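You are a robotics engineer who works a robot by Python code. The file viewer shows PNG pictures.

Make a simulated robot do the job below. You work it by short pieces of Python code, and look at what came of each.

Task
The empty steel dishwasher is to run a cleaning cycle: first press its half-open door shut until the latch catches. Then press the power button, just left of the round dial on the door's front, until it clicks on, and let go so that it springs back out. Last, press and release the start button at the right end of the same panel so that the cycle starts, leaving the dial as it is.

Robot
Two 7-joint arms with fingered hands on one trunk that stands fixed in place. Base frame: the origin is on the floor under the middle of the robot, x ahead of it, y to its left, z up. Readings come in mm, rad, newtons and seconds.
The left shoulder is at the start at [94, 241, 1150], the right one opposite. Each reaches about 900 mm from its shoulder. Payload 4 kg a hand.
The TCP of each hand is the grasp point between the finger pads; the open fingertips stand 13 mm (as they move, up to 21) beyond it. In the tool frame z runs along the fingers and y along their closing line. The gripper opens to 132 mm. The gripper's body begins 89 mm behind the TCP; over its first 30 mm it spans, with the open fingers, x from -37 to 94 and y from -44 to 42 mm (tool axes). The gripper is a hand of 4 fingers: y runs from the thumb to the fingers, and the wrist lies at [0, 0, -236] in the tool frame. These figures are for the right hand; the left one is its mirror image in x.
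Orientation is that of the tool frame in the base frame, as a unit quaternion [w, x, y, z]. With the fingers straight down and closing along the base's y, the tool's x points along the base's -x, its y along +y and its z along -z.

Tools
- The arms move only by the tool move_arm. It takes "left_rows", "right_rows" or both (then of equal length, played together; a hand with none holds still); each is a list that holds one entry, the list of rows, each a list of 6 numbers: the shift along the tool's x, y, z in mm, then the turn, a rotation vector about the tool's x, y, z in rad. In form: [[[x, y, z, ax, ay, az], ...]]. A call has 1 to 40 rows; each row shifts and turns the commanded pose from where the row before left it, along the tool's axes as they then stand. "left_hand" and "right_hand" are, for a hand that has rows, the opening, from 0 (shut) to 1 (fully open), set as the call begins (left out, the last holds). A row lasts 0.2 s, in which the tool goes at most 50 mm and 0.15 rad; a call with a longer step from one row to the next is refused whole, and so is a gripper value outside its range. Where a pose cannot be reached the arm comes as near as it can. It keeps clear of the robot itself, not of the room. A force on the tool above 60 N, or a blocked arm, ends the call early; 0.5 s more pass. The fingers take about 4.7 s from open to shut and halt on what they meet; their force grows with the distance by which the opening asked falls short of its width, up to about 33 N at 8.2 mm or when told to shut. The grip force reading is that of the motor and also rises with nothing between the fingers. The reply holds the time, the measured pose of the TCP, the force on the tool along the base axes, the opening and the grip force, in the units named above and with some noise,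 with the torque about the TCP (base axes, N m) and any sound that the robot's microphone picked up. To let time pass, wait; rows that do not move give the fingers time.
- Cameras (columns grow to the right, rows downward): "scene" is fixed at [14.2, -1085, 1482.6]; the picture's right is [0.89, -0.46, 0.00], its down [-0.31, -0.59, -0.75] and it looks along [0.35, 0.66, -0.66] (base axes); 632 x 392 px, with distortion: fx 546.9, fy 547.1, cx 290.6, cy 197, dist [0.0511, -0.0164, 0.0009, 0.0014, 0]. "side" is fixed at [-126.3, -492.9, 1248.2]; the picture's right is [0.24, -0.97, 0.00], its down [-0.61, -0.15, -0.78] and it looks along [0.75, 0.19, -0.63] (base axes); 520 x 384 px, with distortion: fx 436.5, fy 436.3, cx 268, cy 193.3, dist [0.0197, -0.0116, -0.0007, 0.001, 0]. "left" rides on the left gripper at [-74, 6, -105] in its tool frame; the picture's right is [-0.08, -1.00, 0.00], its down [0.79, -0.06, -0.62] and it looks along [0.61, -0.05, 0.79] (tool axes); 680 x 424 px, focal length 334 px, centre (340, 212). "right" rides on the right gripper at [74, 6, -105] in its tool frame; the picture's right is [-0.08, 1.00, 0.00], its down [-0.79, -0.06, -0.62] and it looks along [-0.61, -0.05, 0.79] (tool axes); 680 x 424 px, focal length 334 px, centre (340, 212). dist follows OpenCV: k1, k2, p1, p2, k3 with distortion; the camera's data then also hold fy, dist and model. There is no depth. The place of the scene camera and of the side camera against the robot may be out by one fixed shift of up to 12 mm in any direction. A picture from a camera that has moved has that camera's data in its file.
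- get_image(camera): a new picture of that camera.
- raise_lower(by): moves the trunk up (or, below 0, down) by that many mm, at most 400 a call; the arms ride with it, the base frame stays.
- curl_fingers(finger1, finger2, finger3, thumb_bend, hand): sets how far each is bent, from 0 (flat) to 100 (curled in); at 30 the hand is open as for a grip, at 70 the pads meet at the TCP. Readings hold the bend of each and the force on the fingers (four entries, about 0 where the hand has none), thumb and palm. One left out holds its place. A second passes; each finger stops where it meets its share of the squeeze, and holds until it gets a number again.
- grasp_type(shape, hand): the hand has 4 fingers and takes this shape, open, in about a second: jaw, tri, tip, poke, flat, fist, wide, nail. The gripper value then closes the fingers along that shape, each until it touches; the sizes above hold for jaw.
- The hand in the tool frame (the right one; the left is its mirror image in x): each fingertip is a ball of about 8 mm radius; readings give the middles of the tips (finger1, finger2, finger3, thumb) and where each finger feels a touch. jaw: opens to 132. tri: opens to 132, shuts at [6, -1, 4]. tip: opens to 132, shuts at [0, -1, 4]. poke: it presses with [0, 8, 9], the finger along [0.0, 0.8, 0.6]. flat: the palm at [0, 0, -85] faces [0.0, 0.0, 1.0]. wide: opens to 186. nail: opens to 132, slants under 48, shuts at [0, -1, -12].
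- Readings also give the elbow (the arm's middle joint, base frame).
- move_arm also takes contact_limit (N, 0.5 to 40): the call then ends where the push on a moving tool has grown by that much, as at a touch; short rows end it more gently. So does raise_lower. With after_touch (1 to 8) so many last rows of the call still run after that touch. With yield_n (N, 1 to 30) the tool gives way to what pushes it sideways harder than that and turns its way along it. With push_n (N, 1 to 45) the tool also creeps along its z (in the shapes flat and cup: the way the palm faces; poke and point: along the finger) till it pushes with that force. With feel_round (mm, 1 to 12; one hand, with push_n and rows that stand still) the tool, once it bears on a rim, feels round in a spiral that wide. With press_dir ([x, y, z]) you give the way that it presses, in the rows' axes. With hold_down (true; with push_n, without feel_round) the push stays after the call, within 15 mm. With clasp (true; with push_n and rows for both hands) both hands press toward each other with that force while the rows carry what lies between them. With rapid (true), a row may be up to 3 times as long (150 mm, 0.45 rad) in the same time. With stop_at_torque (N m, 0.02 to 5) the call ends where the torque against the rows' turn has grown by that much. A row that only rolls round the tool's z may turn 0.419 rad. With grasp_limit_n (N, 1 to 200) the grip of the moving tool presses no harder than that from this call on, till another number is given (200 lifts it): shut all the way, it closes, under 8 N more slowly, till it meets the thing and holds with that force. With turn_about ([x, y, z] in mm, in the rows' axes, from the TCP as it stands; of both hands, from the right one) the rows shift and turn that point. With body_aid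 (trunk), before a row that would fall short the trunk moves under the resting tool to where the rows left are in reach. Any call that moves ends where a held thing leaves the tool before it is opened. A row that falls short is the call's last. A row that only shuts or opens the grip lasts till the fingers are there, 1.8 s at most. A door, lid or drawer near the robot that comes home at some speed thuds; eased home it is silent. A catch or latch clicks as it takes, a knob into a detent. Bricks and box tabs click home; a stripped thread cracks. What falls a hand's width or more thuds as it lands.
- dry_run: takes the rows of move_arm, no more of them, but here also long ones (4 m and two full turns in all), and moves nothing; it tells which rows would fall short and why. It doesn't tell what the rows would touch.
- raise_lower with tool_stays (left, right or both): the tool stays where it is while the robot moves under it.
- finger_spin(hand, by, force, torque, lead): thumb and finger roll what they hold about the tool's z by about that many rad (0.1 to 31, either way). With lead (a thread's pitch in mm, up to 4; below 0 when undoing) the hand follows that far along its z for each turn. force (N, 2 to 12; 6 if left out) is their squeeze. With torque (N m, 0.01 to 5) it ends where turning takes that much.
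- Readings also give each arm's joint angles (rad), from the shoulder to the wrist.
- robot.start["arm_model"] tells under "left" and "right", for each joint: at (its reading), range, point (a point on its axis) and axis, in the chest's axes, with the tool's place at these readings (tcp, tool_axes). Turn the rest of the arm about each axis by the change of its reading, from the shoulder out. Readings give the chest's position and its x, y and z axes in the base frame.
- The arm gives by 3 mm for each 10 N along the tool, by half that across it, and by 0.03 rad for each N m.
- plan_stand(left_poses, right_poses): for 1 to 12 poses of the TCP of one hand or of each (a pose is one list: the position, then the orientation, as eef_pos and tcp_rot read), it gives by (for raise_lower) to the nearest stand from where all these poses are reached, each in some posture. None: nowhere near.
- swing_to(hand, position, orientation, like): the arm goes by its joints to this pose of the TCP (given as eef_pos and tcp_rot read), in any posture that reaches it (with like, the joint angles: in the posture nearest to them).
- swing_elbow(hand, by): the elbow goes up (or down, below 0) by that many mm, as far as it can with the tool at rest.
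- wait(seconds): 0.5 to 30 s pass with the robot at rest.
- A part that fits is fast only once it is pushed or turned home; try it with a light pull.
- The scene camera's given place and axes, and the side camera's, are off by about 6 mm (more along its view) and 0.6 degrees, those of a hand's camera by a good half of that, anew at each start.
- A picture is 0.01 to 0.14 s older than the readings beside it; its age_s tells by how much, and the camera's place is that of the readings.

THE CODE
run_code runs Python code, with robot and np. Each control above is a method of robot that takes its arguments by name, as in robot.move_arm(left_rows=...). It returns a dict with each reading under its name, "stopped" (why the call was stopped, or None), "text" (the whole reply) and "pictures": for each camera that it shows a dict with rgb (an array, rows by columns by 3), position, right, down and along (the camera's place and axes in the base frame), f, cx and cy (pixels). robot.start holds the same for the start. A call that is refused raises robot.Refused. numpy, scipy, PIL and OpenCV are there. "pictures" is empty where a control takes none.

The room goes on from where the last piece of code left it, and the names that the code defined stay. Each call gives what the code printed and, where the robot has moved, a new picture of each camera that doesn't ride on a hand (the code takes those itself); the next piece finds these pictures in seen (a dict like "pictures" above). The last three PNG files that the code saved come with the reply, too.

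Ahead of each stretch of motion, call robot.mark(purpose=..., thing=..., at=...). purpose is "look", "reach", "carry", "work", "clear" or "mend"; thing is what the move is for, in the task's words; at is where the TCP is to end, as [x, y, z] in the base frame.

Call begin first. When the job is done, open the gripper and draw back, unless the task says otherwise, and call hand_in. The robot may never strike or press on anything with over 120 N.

Request:
begin()

```text
The code runs in /workdir/runs/start0.
time_s: 0.0
left_eef_pos: [458.2, -47.3, 872.2]
left_tcp_rot: [-0.001, 0.001, 1.0, -0.001]
left_wrist_force: [0.1, 0.4, -0.4]
left_wrist_torque: [0.01, 0.0, -0.01]
left_finger_gap: 131.9
left_grip_force: 0.1
left_shape: jaw
left_bend: [30.0, 30.0, 30.0, 30.0]
left_finger forces: [0.0, 0.0, 0.0, 0.0, 0.0, 0.1]
left_fingertips: [[-22.7, 74.0, 5.5], [0.2, 74.9, 5.2], [23.5, 73.7, 4.6], [-0.3, -76.1, 4.1]]
left_joint angles: [2.063, 0.068, 1.107, 1.768, 1.833, 1.094, -0.012]
left_elbow: [425.4, 240.6, 1246.3]
right_eef_pos: [372.0, -464.8, 928.1]
right_tcp_rot: [0.0, 0.0, 1.0, 0.0]
right_wrist_force: [0.2, -0.3, -0.3]
right_wrist_torque: [0.0, 0.0, 0.02]
right_finger_gap: 131.9
right_grip_force: 0.2
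right_shape: jaw
right_bend: [30.0, 30.0, 30.0, 30.0]
right_finger forces: [0.0, 0.1, 0.0, 0.1, 0.0, 0.0]
right_fingertips: [[23.6, 74.5, 4.6], [0.5, 73.9, 5.3], [-23.5, 73.8, 4.8], [0.2, -75.0, 4.4]]
right_joint angles: [2.958, 0.386, -0.574, 2.185, -0.244, -0.463, -2.023]
right_elbow: [226.7, -387.4, 1436.3]
trunk travel left (down, up): [-165.0, 186.0]
chest position: [73.6, 0.1, 1153.4]
chest axes: [[0.9854, -0.0002, -0.1704], [0.0002, 1.0, 0.0], [0.1704, 0.0, 0.9854]]
at 0 s; pictures: scene, side
```

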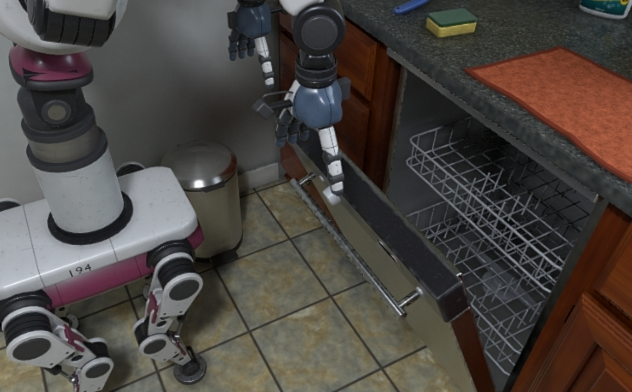

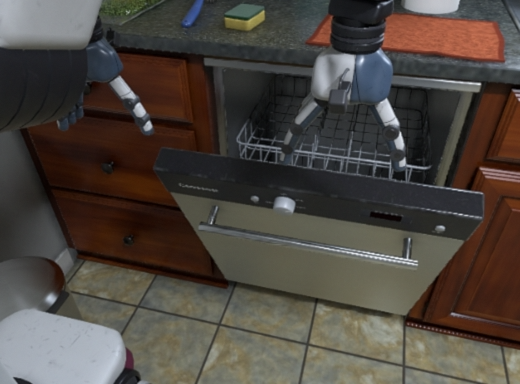

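```python
import numpy as np, cv2
from PIL import Image
print(robot.start.keys())
P={}
for c in ['scene','side','left','right']:
    r=robot.get_image(camera=c)
    p=r['pictures'][c]; P[c]=p
    print(c,{k:v for k,v in p.items() if k!='rgb'})
def save(p,name,s=2,box=None):
    im=Image.fromarray(np.asarray(p['rgb']).astype(np.uint8))
    if box: im=im.crop(box)
    im.resize((int(im.width*s),int(im.height*s)),Image.LANCZOS).save(name)
save(P['side'],'side.png',3);save(P['left'],'left.png',2);save(P['right'],'right.png',2)
print(robot.start['arm_model'])
```

```text
dict_keys(['stopped', 'text', 'time_s', 'left_eef_pos', 'left_tcp_rot', 'left_wrist_force', 'left_wrist_torque', 'left_finger_gap', 'left_grip_force', 'left_shape', 'left_bend', 'left_finger forces', 'left_fingertips', 'left_joint angles', 'left_elbow', 'right_eef_pos', 'right_tcp_rot', 'right_wrist_force', 'right_wrist_torque', 'right_finger_gap', 'right_grip_force', 'right_shape', 'right_bend', 'right_finger forces', 'right_fingertips', 'right_joint angles', 'right_elbow', 'trunk travel left (down, up)', 'chest position', 'chest axes', 'pictures', 'arm_model'])
scene {'position': array([   14.2, -1085. ,  1482.6]), 'right': array([ 0.8854, -0.4648,  0.    ]), 'down': array([-0.3079, -0.5866, -0.7491]), 'along': array([ 0.3481,  0.6633, -0.6625]), 'f': 546.9, 'cx': 290.6, 'cy': 197.0, 'fy': 547.1, 'dist': array([ 0.0511, -0.0164,  0.0009,  0.0014,  0.    ]), 'model': 'radial', 'age_s': 0.034}
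side {'position': array([-126.3, -492.9, 1248.2]), 'right': array([ 0.2447, -0.9696,  0.    ]), 'down': array([-0.6084, -0.1536, -0.7786]), 'along': array([ 0.7549,  0.1906, -0.6275]), 'f': 436.5, 'cx': 268.0, 'cy': 193.3, 'fy': 436.3, 'dist': array([ 0.0197, -0.0116, -0.0007,  0.001 ,  0.    ]), 'model': 'radial', 'age_s': 0.043}
left {'position': array([533. , -42.4, 977. ]), 'right': array([ 7.75e-02, -9.97e-01, -9.00e-04]), 'down': array([-0.7851, -0.0617,  0.6162]), 'along': array([-0.6145, -0.047 , -0.7875]), 'f': 334.1, 'cx': 340.0, 'cy': 212.0, 'age_s': 0.028}
right {'position': array([ 299.6, -459.4, 1032.3]), 'right': array([ 7.840e-02,  9.969e-01, -8.000e-04]), 'down': array([ 0.7853, -0.0612,  0.6161]), 'along': array([ 0.6142, -0.0489, -0.7877]), 'f': 334.1, 'cx': 340.0, 'cy': 212.0, 'age_s': 0.047}
{'left': {'at': [2.06298, 0.06894, 1.10741, 1.76732, 1.8319, 1.0945, -0.01204], 'range': [[-1.15192, 2.96706], [-0.40143, 2.56563], [-2.56563, 2.56563], [0.03491, 2.51327], [-2.86234, 2.86234], [-2.00713, 2.00713], [-3.00197, 3.00197]], 'point': [[20.0, 170.2, 0.0], [20.0, 241.2, 0.0], [110.5, 248.3, 48.5], [329.8, 237.7, 150.7], [366.6, 144.3, 117.0], [385.7, -47.1, 20.0], [395.1, -47.1, -34.2]], 'axis': [[0.0, -1.0, 0.0], [-0.4725, 0.0, 0.8813], [-0.8793, -0.0688, -0.4714], [0.3955, 0.446, -0.8029], [-0.0887, 0.8886, 0.45], [0.9853, 0.012, 0.1705], [-0.1705, 0.0, 0.9854]], 'slides': [False, False, False, False, False, False, False], 'tcp': [426.0, -47.1, -212.9], 'tool_axes': [[-0.9854, 0.0001, -0.1705], [0.0001, 1.0, 0.0], [0.1705, 0.0, -0.9854]]}, 'right': {'at': [2.95851, 0.38572, -0.57456, 2.18428, -0.24504, -0.46234, -2.02249], 'range': [[-1.15192, 2.96706], [-0.40143, 2.56563], [-2.56563, 2.56563], [0.03491, 2.51327], [-2.86234, 2.86234], [-2.00713, 2.00713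], [-3.00197, 3.00197]], 'point': [[20.0, -170.2, 0.0], [20.0, -241.2, 0.0], [37.4, -279.9, 93.8], [101.9, -385.6, 301.9], [175.3, -423.6, 235.9], [293.3, -465.6, 60.6], [302.6, -465.6, 6.4]], 'axis': [[0.0, -1.0, 0.0], [0.9833, 0.0, -0.182], [0.1686, -0.3762, 0.9111], [0.5919, 0.7778, 0.2116], [0.5473, -0.1951, -0.8138], [-0.4306, -0.8995, -0.074], [0.1698, -0.0003, -0.9855]], 'slides': [False, False, False, False, False, False, False], 'tcp': [333.4, -465.7, -172.4], 'tool_axes': [[-0.9855, 0.0005, -0.1698], [0.0006, 1.0, -0.0002], [0.1698, -0.0003, -0.9855]]}}
at 0 s; pictures: side.png, left.png, right.png
```

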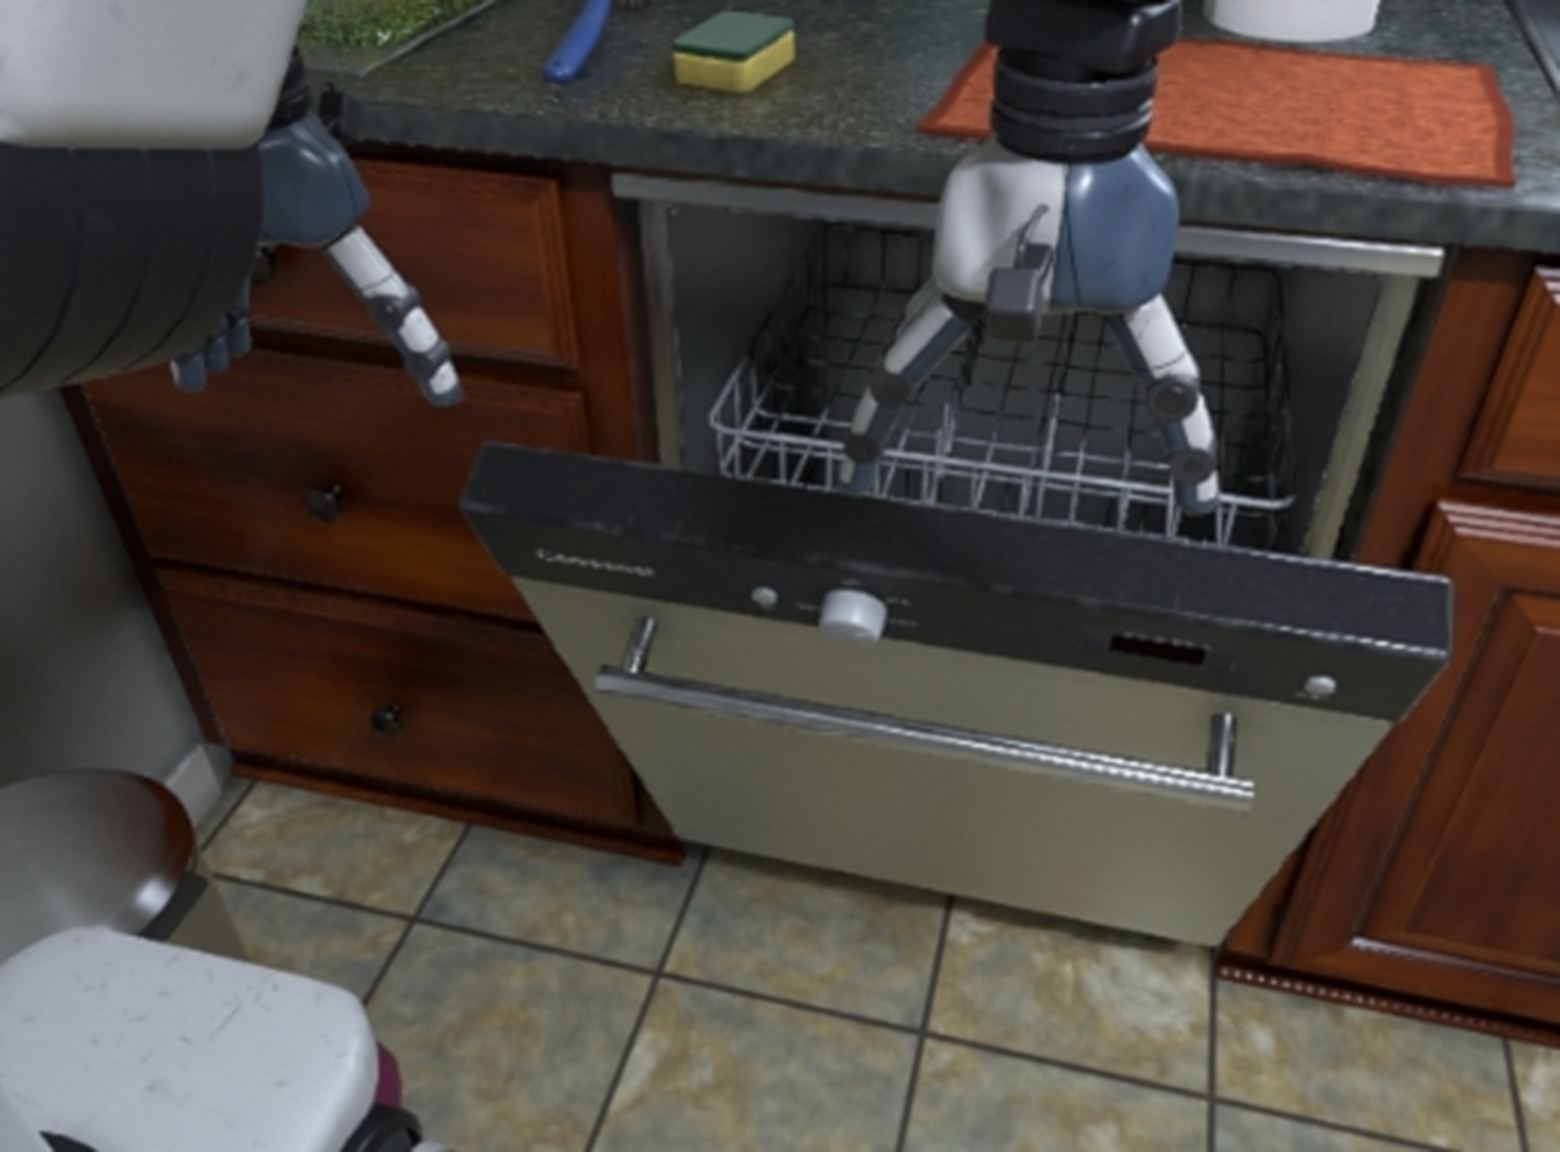

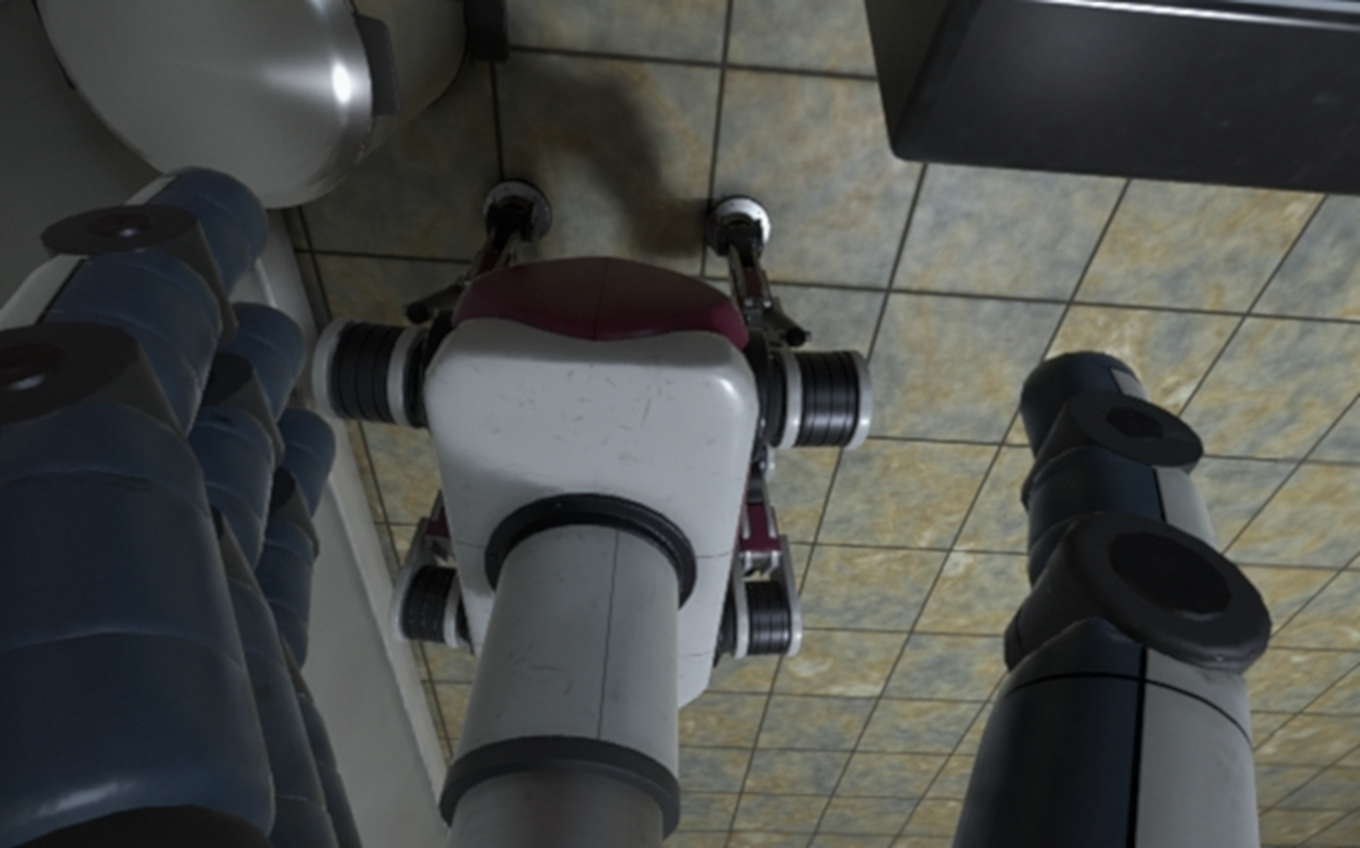

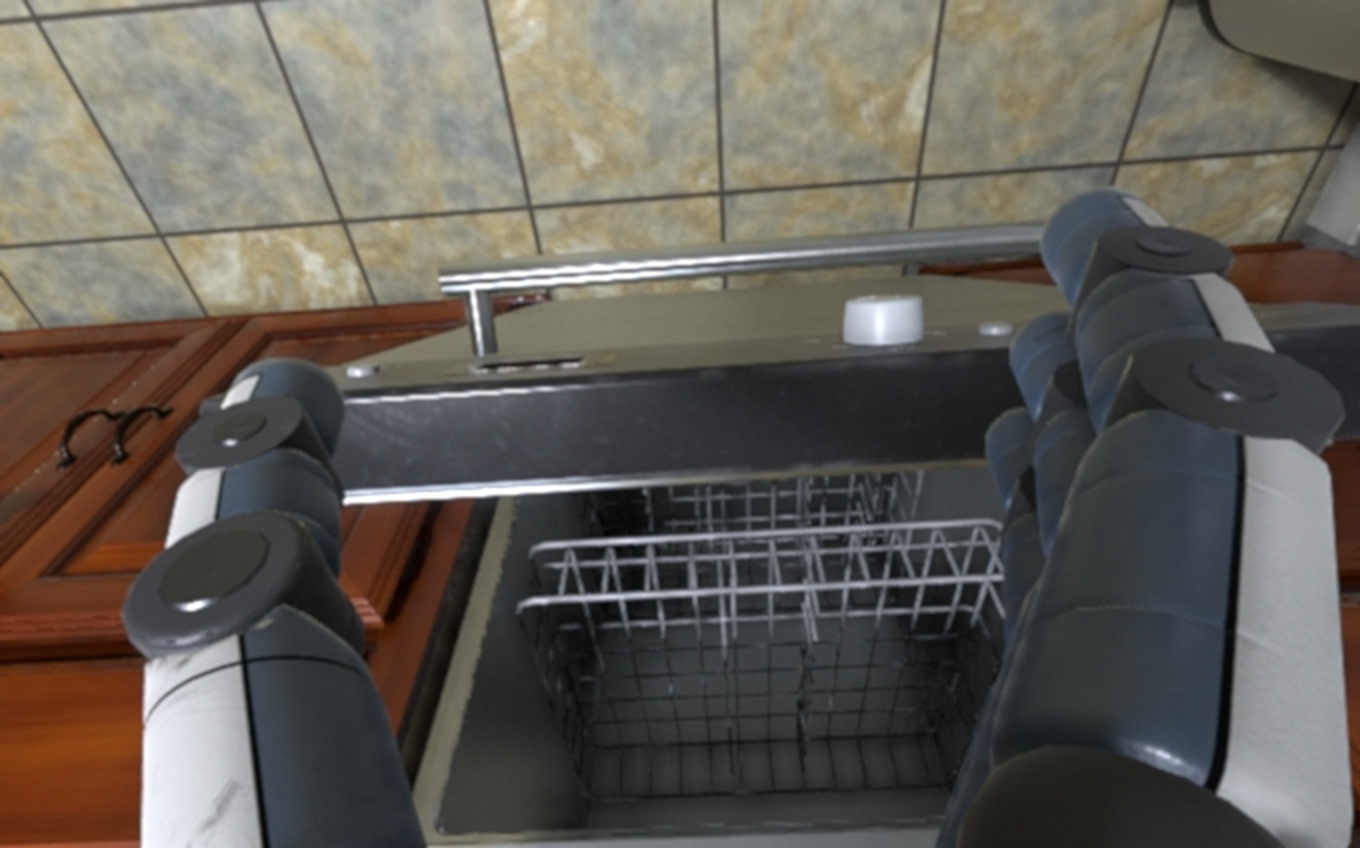

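```python
save(P['scene'],'scene.png',4,(250,20,632,392))
def ray(p,uv):
    K=np.array([[p['f'],0,p['cx']],[0,p.get('fy',p['f']),p['cy']],[0,0,1]])
    d=np.array(p.get('dist',np.zeros(5)),float)
    x,y=cv2.undistortPoints(np.array([[uv]],float),K,d)[0,0]
    v=x*np.array(p['right'])+y*np.array(p['down'])+np.array(p['along'])
    return np.array(p['position'],float),v/np.linalg.norm(v)
def tri(*obs):
    A=np.zeros((3,3));b=np.zeros(3);rs=[]
    for p,uv in obs:
        o,v=ray(p,uv);M=np.eye(3)-np.outer(v,v);A+=M;b+=M@o;rs.append((o,M))
    X=np.linalg.solve(A,b)
    return X.round(1),[round(float(np.linalg.norm(M@(X-o))),1) for o,M in rs]
def proj(p,X):
    K=np.array([[p['f'],0,p['cx']],[0,p.get('fy',p['f']),p['cy']],[0,0,1]])
    d=np.array(p.get('dist',np.zeros(5)),float)
    R=np.array([p['right'],p['down'],p['along']]);Y=(np.atleast_2d(X)-p['position'])@R.T
    return cv2.projectPoints(Y.astype(float),np.zeros(3),np.zeros(3),K,d)[0][:,0]
def S(u,v,s=3,o=(0,0)): return ((u+.5)/s-.5+o[0],(v+.5)/s-.5+o[1])
sd,rt,lf,sc=P['side'],P['right'],P['left'],P['scene']
print('power',tri((sd,S(764,597)),(rt,S(995,327,2))))
print('start',tri((sd,S(1321,686)),(rt,S(362,369,2))))
print('dial',tri((sd,S(850,625)),(rt,S(883,299,2))))
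print('handle R end',tri((sd,S(1253,793)),(rt,S(440,281,2))))
print('TL front',tri((sd,S(462,507)),(lf,S(895,157,2))))
```

```text
power (array([ 489.6, -308.8,  719.4]), [2.2, 2.2])
start (array([ 486.7, -648.6,  723.1]), [2.1, 2.1])
dial (array([ 464. , -371.3,  729. ]), [0.8, 0.8])
handle R end (array([ 480.2, -629.3,  632.2]), [1.8, 1.8])
TL front (array([ 476.6, -114.6,  762.2]), [1.4, 1.4])
at 0 s; pictures: scene.png
```

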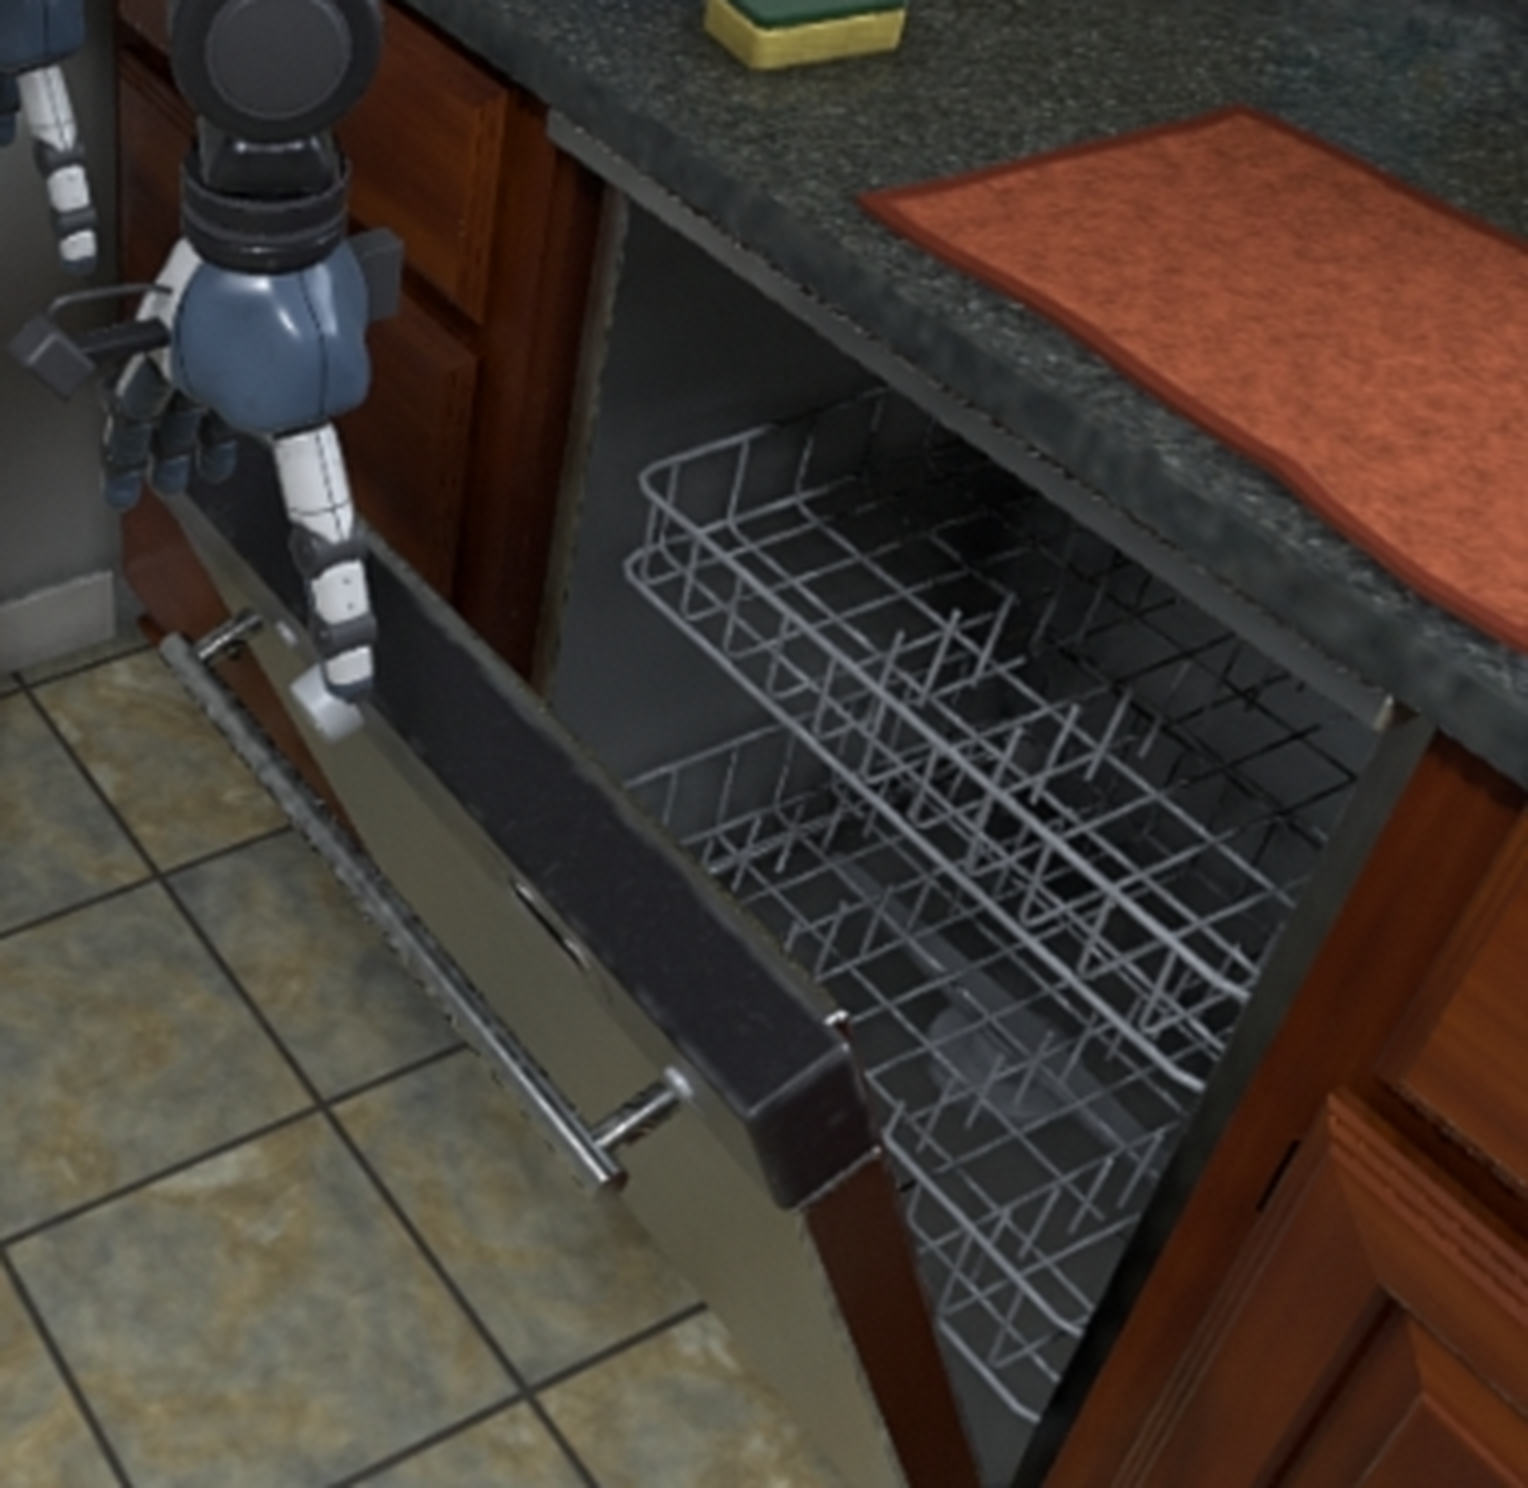

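```python
def C(u,v): return S(u,v,4,(250,20))
print('power',tri((sd,S(764,597)),(rt,S(995,327,2)),(sc,C(286,632))))
print('start',tri((sd,S(1321,686)),(rt,S(362,369,2)),(sc,C(678,1081))))
print('handle R end',tri((sd,S(1253,793)),(rt,S(440,281,2)),(sc,C(612,1184))))
print('handle L end',tri((sd,S(598,678)),(sc,C(170,643))))
print('TR front',tri((sd,S(1449,655)),(sc,C(750,1115))))
print('TR back',tri((sd,S(1449,580)),(sc,C(845,1044))))
print('panel bottom R front',tri((sd,S(1398,721)),(sc,C(787,1210))))
print('frame TR',tri((sd,S(1441,251)),(sc,C(1391,700))))
print('frame TR low',tri((sd,S(1437,276)),(sc,C(1380,727))))
print('frame TL',tri((sd,S(612,174)),(sc,C(549,112))))
print('mat corner',tri((sd,S(919,128)),(sc,C(861,199))))
def plane(p,uv,ax,val):
    o,v=ray(p,uv);t=(val-o[ax])/v[ax];return (o+t*v).round(1)
print('door BL',plane(sd,S(682,838),1,-114),'BR',plane(sd,S(1218,946),1,-712))
print('counter edge', plane(sd,S(1000,163),2,910),plane(sd,S(1500,208),2,910),plane(sd,S(500,118),2,910))
print('floor', plane(sd,S(686,863),2,0),plane(sd,S(1218,980),2,0))
```

```text
power (array([ 491.7, -308.2,  723.6]), [6.4, 3.0, 8.9])
start (array([ 491.1, -649.1,  722.9]), [4.5, 3.2, 6.4])
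handle R end (array([ 484.8, -630. ,  630.9]), [3.7, 3.4, 6.0])
handle L end (array([ 486.5, -188.4,  631.3]), [6.9, 6.9])
TR front (array([ 481.3, -701.9,  767. ]), [3.8, 3.8])
TR back (array([ 525.7, -701.6,  785.7]), [4.3, 4.3])
panel bottom R front (array([ 520. , -702.7,  679.1]), [3.9, 3.9])
frame TR (array([ 794. , -704.9,  864.3]), [4.5, 4.5])
frame TR low (array([ 793.2, -706.5,  848.3]), [6.2, 6.2])
frame TL (array([ 789.6, -106.1,  867. ]), [8.5, 8.5])
mat corner (array([ 816.5, -337.6,  912.8]), [8.0, 8.0])
door BL [ 796.3 -114.    72.6] BR [ 799.9 -712.    68.3]
counter edge [ 750.8 -407.7  910. ] [ 750.1 -722.6  910. ] [747.6 -42.7 910. ]
floor [ 817.9 -107.4    0. ] [ 808.  -724.9    0. ]
at 0 s; pictures: none, as the robot has not moved
```

```python
from scipy.spatial.transform import Rotation as Rot, Slerp
def q2R(q): return Rot.from_quat([q[1],q[2],q[3],q[0]]).as_matrix()
def R2q(R):
    q=Rot.from_matrix(R).as_quat(); return [float(q[3]),float(q[0]),float(q[1]),float(q[2])]
def RA(pitch=0,yaw=0):
    B=np.array([[0,1,0],[0,0,1],[1,0,0]],float).T
    return Rot.from_euler('z',yaw,degrees=True).as_matrix()@Rot.from_euler('y',pitch,degrees=True).as_matrix()@B
def rows_from(p,R,poses):
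    rows=[];p=np.array(p,float)
    for p2,R2 in poses:
        rows.append([*map(float,R.T@(np.array(p2)-p)),*map(float,Rot.from_matrix(R.T@R2).as_rotvec())]);p=np.array(p2,float);R=R2
    return rows
def line(p,R,p2,R2,n,ease=True):
    sl=Slerp([0,1],Rot.from_matrix([R,R2]));out=[]
    for i in range(1,n+1):
        t=i/n
        if ease: t=0.5*t+0.5*(3*t*t-2*t**3)
        out.append((np.array(p)*(1-t)+np.array(p2)*t,sl(min(t,1)).as_matrix()))
    return out
p0=np.array(robot.start['right_eef_pos']);R0=q2R(robot.start['right_tcp_rot'])
pre=np.array([450,-510,712.])
path=line(p0,R0,pre,RA(0),20)
print(robot.dry_run(right_rows=[rows_from(p0,R0,path)])['text'])
path2=path+line(pre,RA(0),[760,-510,790],RA(5),10)+[(np.array([700,-308,800]),RA(15)),(np.array([760,-308,800]),RA(15)),(np.array([700,-649,800]),RA(15)),(np.array([760,-649,800]),RA(15))]
print(robot.dry_run(right_rows=[rows_from(p0,R0,path2)])['text'])
print(robot.plan_stand(right_poses=[[*pre,*R2q(RA(0))],[760,-510,790,*R2q(RA(5))],[760,-649,800,*R2q(RA(10))],[760,-308,800,*R2q(RA(10))]])['text'])
```

```text
right hand would fall short: row 7, 8, 9, 10, 11, 12, 13, 14, 15, 16, 17, 18, 19 (row 7: joint 1, 7 at its end (1 is at the shoulder); short by 6.0 mm and 0.052 rad; another posture of the arm reaches the last pose; with body_aid the robot looks for a place from which the rows are in reach)
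right fingertips at the last pose, as now bent (base frame): [[456.0, -488.0, 785.0], [456.0, -511.0, 785.0], [456.0, -534.0, 785.0], [455.0, -511.0, 636.0]]
right hand would fall short: row 7, 8, 9, 10, 11, 12, 13, 14, 15, 16, 17, 18, 19, 20, 21, 22, 23, 24, 25, 26, 27, 28, 29, 30, 31, 32, 33, 34 (row 7: joint 1, 7 at its end (1 is at the shoulder); short by 6.0 mm and 0.052 rad; the last pose is in reach with the trunk moved by -100.0 mm; with body_aid the robot looks for a place from which the rows are in reach)
right fingertips at the last pose, as now bent (base frame): [[785.0, -627.0, 869.0], [785.0, -650.0, 869.0], [785.0, -673.0, 869.0], [746.0, -650.0, 725.0]]
by: -100.0
at 0 s; pictures: scene, side
```

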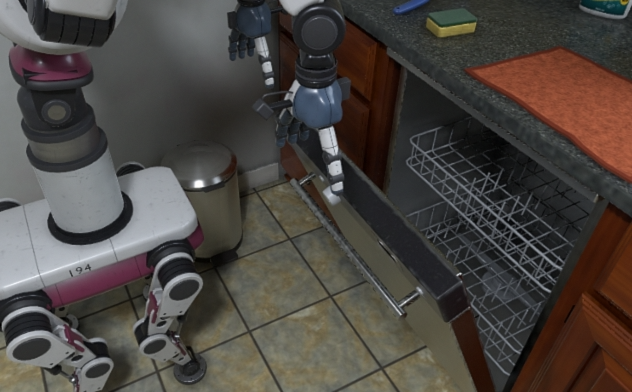

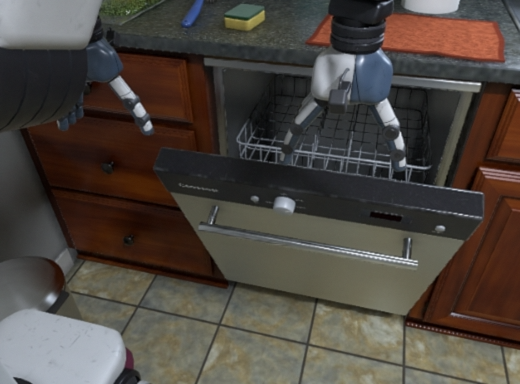

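```python
from scipy.optimize import least_squares
AM=robot.start['arm_model']
chest_p=np.array(robot.start['chest position']);chest_R=np.array(robot.start['chest axes']).T
def fk(q,hand='right',cp=None,cR=None):
    cp=chest_p if cp is None else cp; cR=chest_R if cR is None else cR
    m=AM[hand];R=np.eye(3);t=np.zeros(3);pts=[]
    for i in range(7):
        a=np.array(m['axis'][i]);a=a/np.linalg.norm(a);p=np.array(m['point'][i])
        pts.append(cp+cR@(R@p+t))
        Ri=Rot.from_rotvec(a*(q[i]-m['at'][i])).as_matrix()
        t=R@(p-Ri@p)+t;R=R@Ri
    return cp+cR@(R@np.array(m['tcp'])+t),cR@R@np.array(m['tool_axes']).T,np.array(pts)
q0=np.array(robot.start['right_joint angles'])
print(fk(q0))
print(fk(np.zeros(7)))
lo,hi=np.array(AM['right']['range']).T
def ik(p,R,qi,hand='right',cp=None,w=0.3):
    def f(q):
        P_,R_,_=fk(q,hand,cp);return np.r_[P_-p,200*Rot.from_matrix(R.T@R_).as_rotvec(),w*(q-qi)]
    s=least_squares(f,np.clip(qi,lo+1e-3,hi-1e-3),bounds=(lo,hi));return s.x,np.linalg.norm(s.fun[:6])
np.set_printoptions(precision=2,suppress=True,linewidth=150)
rng=np.random.default_rng(0)
for roll in [0,90,-90,180]:
    R=RA(0)@Rot.from_euler('z',roll,degrees=True).as_matrix()
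    print('roll',roll,'x',R[:,0])
    for qi in [q0,np.array([0,.5,0,1.5,0,0,0]),np.array([0,.5,0,1.5,0,0,-2.]),np.array([1.5,1,0,1.5,0,0,-2.])]:
        q,e=ik(pre,R,qi);print(q,round(e,1),fk(q)[2][3])
for pt in [[760,-510,790],[760,-649,800],[760,-308,800]]:
    for pitch,yaw in [(0,0),(15,0),(15,-15),(25,-20)]:
        print(pt,pitch,yaw,robot.plan_stand(right_poses=[[*pt,*R2q(RA(pitch,yaw))]])['text'], np.linalg.norm(np.array(pt)-236*RA(pitch,yaw)[:,2]-[94,-241,1150]))
```

```text
(array([ 372.3127516 , -465.05476207,  926.40515571]), array([[-1.00004401e+00,  7.12135762e-04, -1.85836648e-03],
       [ 6.49530108e-04,  9.99999175e-01,  1.26016851e-03],
       [ 1.85936211e-03,  1.29395701e-03, -1.00004329e+00]]), array([[  93.27396   , -170.104     , 1149.992     ],
       [  93.25976   , -241.104     , 1149.992     ],
       [ 126.42335233, -279.83419971, 1239.43048734],
       [ 225.51997741, -385.594438  , 1433.42497804],
       [ 286.54540645, -423.51167126, 1355.79503144],
       [ 372.79695367, -465.32364398, 1162.83583411],
       [ 372.65676132, -465.23782385, 1107.8426363 ]]))
(array([ -59.52614307, -241.02997   ,  266.72354399]), array([[ 1.88005685e-04,  9.85406383e-01, -1.70368782e-01],
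       [ 1.00002127e+00, -2.40246924e-04,  2.82775725e-05],
       [ 3.09315951e-05, -1.70364208e-01, -9.85426901e-01]]), array([[  93.27396   , -170.104     , 1149.992     ],
       [  93.25976   , -241.104     , 1149.992     ],
       [  75.68604512, -241.06855086, 1048.54952479],
       [   4.77430457, -241.04926301,  817.00521683],
       [  17.48613233, -241.12484789,  711.99799793],
       [ -19.16177054, -241.04171979,  499.6838382 ],
       [ -28.57129822, -241.04192579,  445.50136926]]))
roll 0 x [0. 1. 0.]
[ 2.97  2.01 -0.7   1.48 -1.79  1.04 -0.23] 0.0 [  59.76 -543.67  988.62]
[ 0.61  1.24  1.34  1.48  1.7  -1.37  2.9 ] 0.0 [ 146.96 -555.56 1019.83]
[-0.16  0.1  -2.41  1.48 -1.01 -0.81 -1.93] 0.0 [   5.73 -295.22  821.18]
[ 2.74  2.57  0.18  1.48  0.26 -0.58 -2.78] 0.0 [ -35.61 -432.52  894.14]
roll 90 x [0. 0. 1.]
[ 2.78  2.17 -0.32  1.48  1.09 -0.85 -1.71] 0.0 [  15.18 -518.15  960.63]
[-0.09  0.03 -2.3   1.48 -1.16 -0.89 -0.3 ] 0.0 [  24.65 -275.26  814.09]
[-0.25  0.22 -2.57  1.48 -0.74 -0.68 -0.51] 0.0 [ -18.16 -331.14  836.65]
[ 0.96  1.17  0.85  1.48  1.85 -1.52 -1.78] 0.0 [ 189.21 -548.28 1026.93]
roll -90 x [ 0.  0. -1.]
[ 2.97  2.01 -0.7   1.48 -1.79  1.04 -1.8 ] 0.0 [  59.75 -543.64  988.57]
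[ 0.63  1.23  1.31  1.48  1.71 -1.38  1.33] 0.0 [ 149.25 -555.35 1020.29]
[ 0.61  1.24  1.35  1.48  1.69 -1.37  1.33] 0.0 [ 146.39 -555.58 1019.65]
[ 1.25  0.96  0.3   1.48 -1.01  1.77 -1.67] 0.0 [ 259.27 -516.78 1026.89]
roll 180 x [ 0. -1.  0.]
[ 1.29  0.65 -0.1   1.48 -0.58  2.01 -3.  ] 0.0 [ 324.43 -451.03 1004.4 ]
[-0.25  0.22 -2.57  1.48 -0.74 -0.68  1.06] 0.0 [ -18.15 -331.09  836.63]
[ 0.63  1.23  1.32  1.48  1.7  -1.38 -0.24] 0.0 [ 148.59 -555.39 1020.1 ]
[ 1.29  0.65 -0.1   1.48 -0.58  2.01 -3.  ] 0.0 [ 324.43 -451.03 1004.4 ]
[760, -510, 790] 0 0 by: -100.0 621.9815109792252
[760, -510, 790] 15 0 by: -100.0 594.6374967243139
[760, -510, 790] 15 -15 by: -100.0 576.3662542090375
[760, -510, 790] 25 -20 by: -100.0 567.7381614210207
[760, -649, 800] 0 0 by: -100.0 688.3778032447008
[760, -649, 800] 15 0 by: -100.0 664.6941991648808
[760, -649, 800] 15 -15 by: -100.0 635.626214755056
[760, -649, 800] 25 -20 by: -100.0 625.2899361609682
[760, -308, 800] 0 0 by: -100.0 558.4702319730211
[760, -308, 800] 15 0 by: 0.0 529.0022480135999
[760, -308, 800] 15 -15 by: 0.0 531.3037595235335
[760, -308, 800] 25 -20 by: 0.0 528.1133249915171
at 0 s; pictures: scene, side
```

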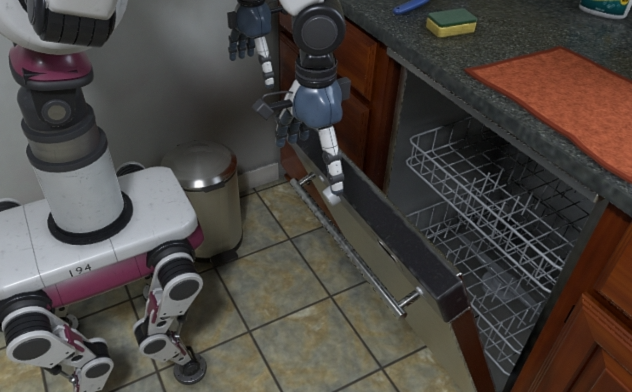

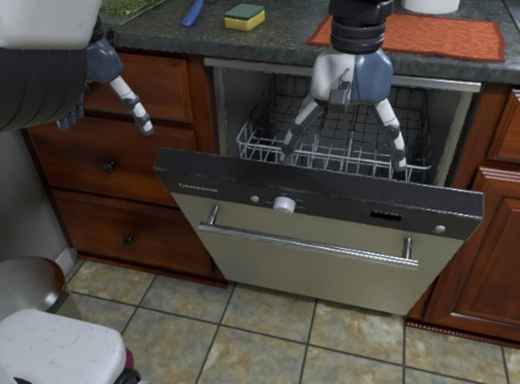

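```python
pre=np.array([440,-510,705.])
for qi in [[0.9,1.1,0.85,1.48,-1.3,1.52,-0.2],[1.25,0.96,0.3,1.48,-1.01,1.77,-0.1]]:
    q1,e=ik(pre,RA(0),np.array(qi));print('q1',q1,e)
    for t in np.linspace(0,1,11):
        p,R,pts=fk(q0*(1-t)+q1*t);print(round(t,1),p.round(0),R[:,2],'elbow',pts[3].round(0),'wrist',pts[5].round(0))
    q=q1
    for pt,pi,ya in [([600,-510,765],3,0),([760,-510,795],8,0),([760,-308,800],10,0),([700,-649,800],20,-15),([760,-649,800],20,-15)]:
        q,e=ik(np.array(pt),RA(pi,ya),q);print(pt,q,round(e,1),fk(q)[2][3].round(0))
for roll in [90,-90,180]:
    R=RA(0)@Rot.from_euler('z',roll,degrees=True).as_matrix()
    path=line(p0,R0,pre,R,24)+line(pre,R,[760,-510,795],R,10)
    print(roll,robot.dry_run(right_rows=[rows_from(p0,R0,path)])['text'])
```

```text
q1 [ 0.92  1.16  0.86  1.47 -1.3   1.54 -0.21] 1.629783122425902e-05
0.0 [ 372. -465.  926.] [-0.  0. -1.] elbow [ 226. -386. 1433.] wrist [ 373. -465. 1163.]
0.1 [ 424. -456.  868.] [ 0.09 -0.02 -1.  ] elbow [ 276. -406. 1391.] wrist [ 404. -452. 1103.]
0.2 [ 469. -431.  808.] [ 0.2   0.03 -0.98] elbow [ 314. -425. 1340.] wrist [ 421. -437. 1040.]
0.3 [ 503. -399.  756.] [ 0.33  0.11 -0.94] elbow [ 338. -444. 1283.] wrist [ 425. -424.  977.]
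0.4 [ 527. -369.  714.] [ 0.47  0.19 -0.86] elbow [ 348. -461. 1225.] wrist [ 417. -414.  918.]
0.5 [ 542. -351.  684.] [ 0.6   0.25 -0.76] elbow [ 343. -478. 1169.] wrist [ 400. -410.  864.]
0.6 [ 547. -352.  667.] [ 0.73  0.26 -0.63] elbow [ 326. -493. 1120.] wrist [ 374. -413.  815.]
0.7 [ 540. -373.  660.] [ 0.85  0.22 -0.48] elbow [ 299. -508. 1078.] wrist [ 340. -425.  774.]
0.8 [ 520. -411.  663.] [ 0.93  0.14 -0.33] elbow [ 264. -522. 1047.] wrist [ 300. -445.  741.]
0.9 [ 486. -459.  678.] [ 0.98  0.06 -0.17] elbow [ 226. -535. 1028.] wrist [ 254. -473.  717.]
1.0 [ 440. -510.  705.] [ 1.  0. -0.] elbow [ 187. -546. 1021.] wrist [ 204. -510.  705.]
[600, -510, 765] [ 1.25  1.17  0.95  1.46 -1.22  1.09 -0.24] 0.0 [ 223. -548. 1060.]
[760, -510, 795] [ 1.4   0.91  0.99  1.04 -1.17  0.7  -0.07] 0.0 [ 305. -496. 1057.]
[760, -308, 800] [ 1.5   0.72  0.96  1.44 -0.57  0.93 -0.7 ] 0.0 [ 355. -450. 1068.]
[700, -649, 800] [ 1.52  1.13  0.96  1.13 -0.89  0.44 -0.28] 0.0 [ 255. -540. 1095.]
[760, -649, 800] [ 1.45  0.93  1.01  0.79 -1.06  0.33 -0.01] 0.0 [ 305. -500. 1068.]
q1 [ 1.2   0.95  0.31  1.47 -1.    1.79 -0.1 ] 5.3272637699798614e-05
0.0 [ 372. -465.  926.] [-0.  0. -1.] elbow [ 226. -386. 1433.] wrist [ 373. -465. 1163.]
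0.1 [ 424. -478.  879.] [ 0.11 -0.07 -0.99] elbow [ 270. -401. 1399.] wrist [ 398. -463. 1114.]
0.2 [ 472. -480.  832.] [ 0.25 -0.08 -0.96] elbow [ 306. -416. 1357.] wrist [ 413. -460. 1060.]
0.3 [ 510. -473.  788.] [ 0.39 -0.07 -0.92] elbow [ 333. -430. 1310.] wrist [ 418. -458. 1005.]
0.4 [ 538. -463.  749.] [ 0.53 -0.03 -0.85] elbow [ 349. -443. 1261.] wrist [ 413. -457.  949.]
0.5 [ 554. -455.  718.] [ 0.66  0.01 -0.75] elbow [ 355. -457. 1210.] wrist [ 398. -458.  895.]
0.6 [ 557. -452.  696.] [ 0.78  0.04 -0.63] elbow [ 351. -469. 1162.] wrist [ 374. -461.  845.]
0.7 [ 547. -456.  683.] [ 0.87  0.05 -0.49] elbow [ 338. -481. 1117.] wrist [ 341. -467.  799.]
0.8 [ 524. -468.  681.] [ 0.94  0.04 -0.33] elbow [ 317. -493. 1077.] wrist [ 301. -478.  760.]
0.9 [ 488. -487.  688.] [ 0.99  0.02 -0.17] elbow [ 289. -504. 1044.] wrist [ 255. -492.  728.]
1.0 [ 440. -510.  705.] [ 1.  0. -0.] elbow [ 257. -514. 1019.] wrist [ 204. -510.  705.]
[600, -510, 765] [ 1.6   0.92  0.27  1.46 -0.93  1.38 -0.07] 0.0 [ 302. -508. 1090.]
[760, -510, 795] [ 1.63  0.7   0.34  1.04 -0.84  0.93  0.13] 0.0 [ 357. -456. 1092.]
[760, -308, 800] [ 1.75  0.47  0.41  1.44 -0.39  1.1  -0.34] 0.0 [ 405. -386. 1124.]
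[700, -649, 800] [ 1.81  0.89  0.23  1.13 -0.76  0.67  0.12] 0.0 [ 317. -503. 1136.]
[760, -649, 800] [ 1.65  0.75  0.29  0.79 -0.82  0.53  0.33] 0.0 [ 346. -469. 1097.]
90 every row is in reach
right fingertips at the last pose, as now bent (base frame): [[767.0, -585.0, 817.0], [767.0, -585.0, 794.0], [767.0, -585.0, 771.0], [766.0, -436.0, 794.0]]
-90 right hand would fall short: row 6, 7, 8, 9, 10, 11, 12, 13, 14, 15, 16, 17, 18, 19, 20, 21, 22, 23, 24 (row 6: joint 1, 7 at its end (1 is at the shoulder); short by 6.0 mm and 0.052 rad; another posture of the arm reaches the last pose; with body_aid the robot looks for a place from which the rows are in reach)
right fingertips at the last pose, as now bent (base frame): [[767.0, -437.0, 771.0], [767.0, -437.0, 794.0], [767.0, -437.0, 817.0], [766.0, -586.0, 794.0]]
180 every row is in reach
right fingertips at the last pose, as now bent (base frame): [[767.0, -534.0, 720.0], [767.0, -511.0, 720.0], [767.0, -488.0, 720.0], [766.0, -512.0, 869.0]]
at 0 s; pictures: scene, side
```

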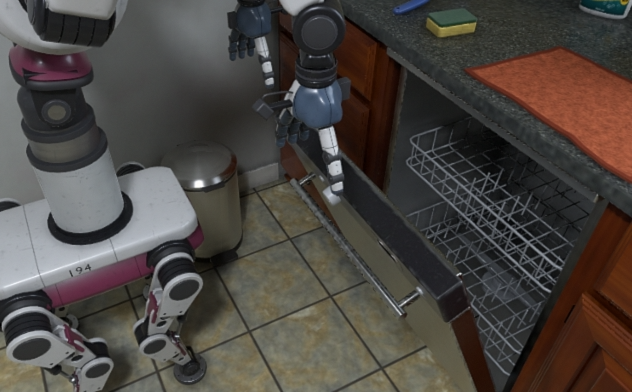

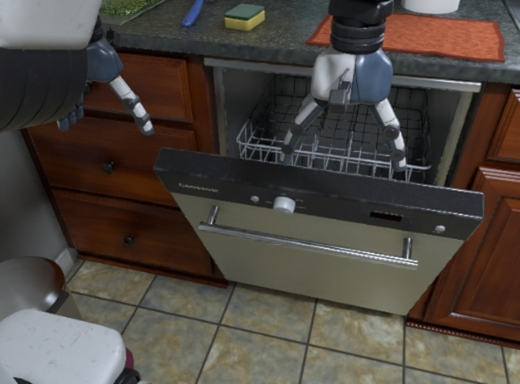

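```python
def ease(t): return 0.4*t+0.6*(3*t*t-2*t**3)
q1,e=ik(pre,RA(0),np.array([1.25,0.96,0.3,1.48,-1.01,1.77,-0.1]))
cands={}
N=22
# orientation as in the joint path, position on the straight line
path=[]
for i in range(1,N+1):
    t=ease(i/N);p,R,_=fk(q0*(1-t)+q1*t);R=Rot.from_matrix(R).as_matrix()
    path.append((p0*(1-t)+pre*t,R if i<N else RA(0)))
cands['jointori']=path
for k in [1.0,1.5,2.0]:
    path=[]
    for i in range(1,N+1):
        t=ease(i/N)
        R=Rot.from_euler('y',90*(1-t**k),degrees=True).as_matrix()@RA(0)@Rot.from_euler('z',-90*(1-t),degrees=True).as_matrix()
        path.append((p0*(1-t)+pre*t,R))
    cands['k%.1f'%k]=path
for k,path in cands.items():
    full=path+line(pre,RA(0),[760,-510,795],RA(8),6)+[(np.array([700,-308,800]),RA(15)),(np.array([760,-308,800]),RA(15)),(np.array([700,-649,800]),RA(15,-15)),(np.array([760,-649,800]),RA(15,-15))]
    rows=rows_from(p0,R0,full)
    print(k,np.linalg.norm(np.array(rows)[:N,3:],axis=1).max(),robot.dry_run(right_rows=[rows])['text'])
    q=q0
    for j,(p,R) in enumerate(path):
        q,e=ik(p,R,q)
        if j%3==0: print('   ',q,round(e,1))
```

```text
jointori 0.1523476381068246 right hand would fall short: row 25, 26, 27, 28, 29, 30, 31, 32 (row 25: joint 1 at its end (1 is at the shoulder); short by 57.0 mm and 0.017 rad; another posture of the arm reaches the last pose; with body_aid the robot looks for a place from which the rows are in reach)
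right fingertips at the last pose, as now bent (base frame): [[790.0, -634.0, 869.0], [785.0, -657.0, 869.0], [779.0, -679.0, 869.0], [746.0, -646.0, 725.0]]
    [ 2.95  0.38 -0.58  2.21 -0.24 -0.41 -2.01] 0.0
    [ 2.91  0.39 -0.6   2.29 -0.22 -0.15 -1.96] 0.0
    [ 2.92  0.59 -0.65  2.35 -0.22  0.18 -1.96] 0.0
    [ 2.97  0.91 -0.77  2.31 -0.6   0.46 -1.63] 0.0
    [ 2.97  1.22 -0.88  2.16 -1.03  0.71 -1.18] 0.0
    [ 2.97  1.53 -0.9   1.93 -1.33  0.91 -0.8 ] 0.0
    [ 2.97  1.81 -0.84  1.68 -1.58  1.03 -0.47] 0.0
    [ 2.97  2.01 -0.73  1.47 -1.8   1.07 -0.22] 0.0
k1.0 0.13099321028136496 right hand would fall short: row 6, 7, 8, 9, 10, 11, 12, 13, 14, 15, 16, 17, 18, 19, 20, 21, 22, 23, 24, 25, 26, 27, 28, 29, 30, 31, 32 (row 6: joint 1, 7 at its end (1 is at the shoulder); short by 5.0 mm and 0.07 rad; another posture of the arm reaches the last pose; with body_aid the robot looks for a place from which the rows are in reach)
right fingertips at the last pose, as now bent (base frame): [[791.0, -634.0, 869.0], [785.0, -656.0, 869.0], [779.0, -678.0, 869.0], [746.0, -646.0, 725.0]]
    [ 2.97  0.4  -0.59  2.2  -0.23 -0.41 -2.01] 0.0
    [ 2.97  0.47 -0.65  2.27  0.01 -0.17 -2.16] 0.0
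    [ 2.97  0.66 -0.66  2.25  0.96 -0.03 -3.  ] 22.1
    [ 2.97  0.9  -0.69  2.09  1.05 -0.14 -3.  ] 60.5
    [ 2.97  1.19 -0.78  1.88  1.11 -0.43 -3.  ] 85.4
    [ 2.97  1.57 -0.79  1.6   1.1  -0.77 -3.  ] 84.2
    [ 2.6   2.51  0.23  1.68  0.35 -0.38 -2.95] 0.0
    [ 2.72  2.53  0.13  1.47  0.37 -0.62 -2.86] 0.0
k1.5 0.1400711248019425 right hand would fall short: row 25, 26, 27, 28, 29, 30, 31, 32 (row 25: joint 1 at its end (1 is at the shoulder); short by 56.0 mm and 0.017 rad; another posture of the arm reaches the last pose; with body_aid the robot looks for a place from which the rows are in reach)
right fingertips at the last pose, as now bent (base frame): [[790.0, -634.0, 869.0], [784.0, -656.0, 869.0], [779.0, -679.0, 869.0], [746.0, -646.0, 725.0]]
    [ 2.95  0.39 -0.58  2.19 -0.23 -0.45 -2.  ] 0.0
    [ 2.9   0.43 -0.59  2.2  -0.17 -0.32 -1.93] 0.0
    [ 2.89  0.56 -0.61  2.24 -0.09 -0.08 -1.86] 0.0
    [ 2.97  0.86 -0.68  2.27 -0.18  0.23 -1.74] 0.0
    [ 2.97  1.15 -0.79  2.21 -0.72  0.56 -1.22] 0.0
    [ 2.96  1.47 -0.87  2.01 -1.14  0.83 -0.85] 0.0
    [ 2.97  1.78 -0.84  1.72 -1.51  0.99 -0.5 ] 0.0
    [ 2.97  2.01 -0.73  1.47 -1.8   1.07 -0.22] 0.0
k2.0 0.14863116442363591 right hand would fall short: row 25, 26, 27, 28, 29, 30, 31, 32 (row 25: joint 1 at its end (1 is at the shoulder); short by 55.0 mm and 0.017 rad; another posture of the arm reaches the last pose; with body_aid the robot looks for a place from which the rows are in reach)
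right fingertips at the last pose, as now bent (base frame): [[790.0, -634.0, 869.0], [785.0, -656.0, 869.0], [779.0, -678.0, 869.0], [746.0, -646.0, 725.0]]
    [ 2.95  0.39 -0.57  2.18 -0.23 -0.45 -2.  ] 0.0
    [ 2.87  0.41 -0.57  2.17 -0.16 -0.37 -1.91] 0.0
    [ 2.81  0.49 -0.57  2.17 -0.07 -0.2  -1.81] 0.0
    [ 2.83  0.72 -0.58  2.2  -0.01  0.07 -1.76] 0.0
    [ 2.97  1.09 -0.7   2.2  -0.35  0.37 -1.48] 0.0
    [ 2.97  1.4  -0.83  2.06 -0.99  0.7  -0.92] 0.0
    [ 2.97  1.73 -0.85  1.77 -1.44  0.95 -0.53] 0.0
    [ 2.97  2.01 -0.73  1.47 -1.8   1.07 -0.22] 0.0
at 0 s; pictures: scene, side
```

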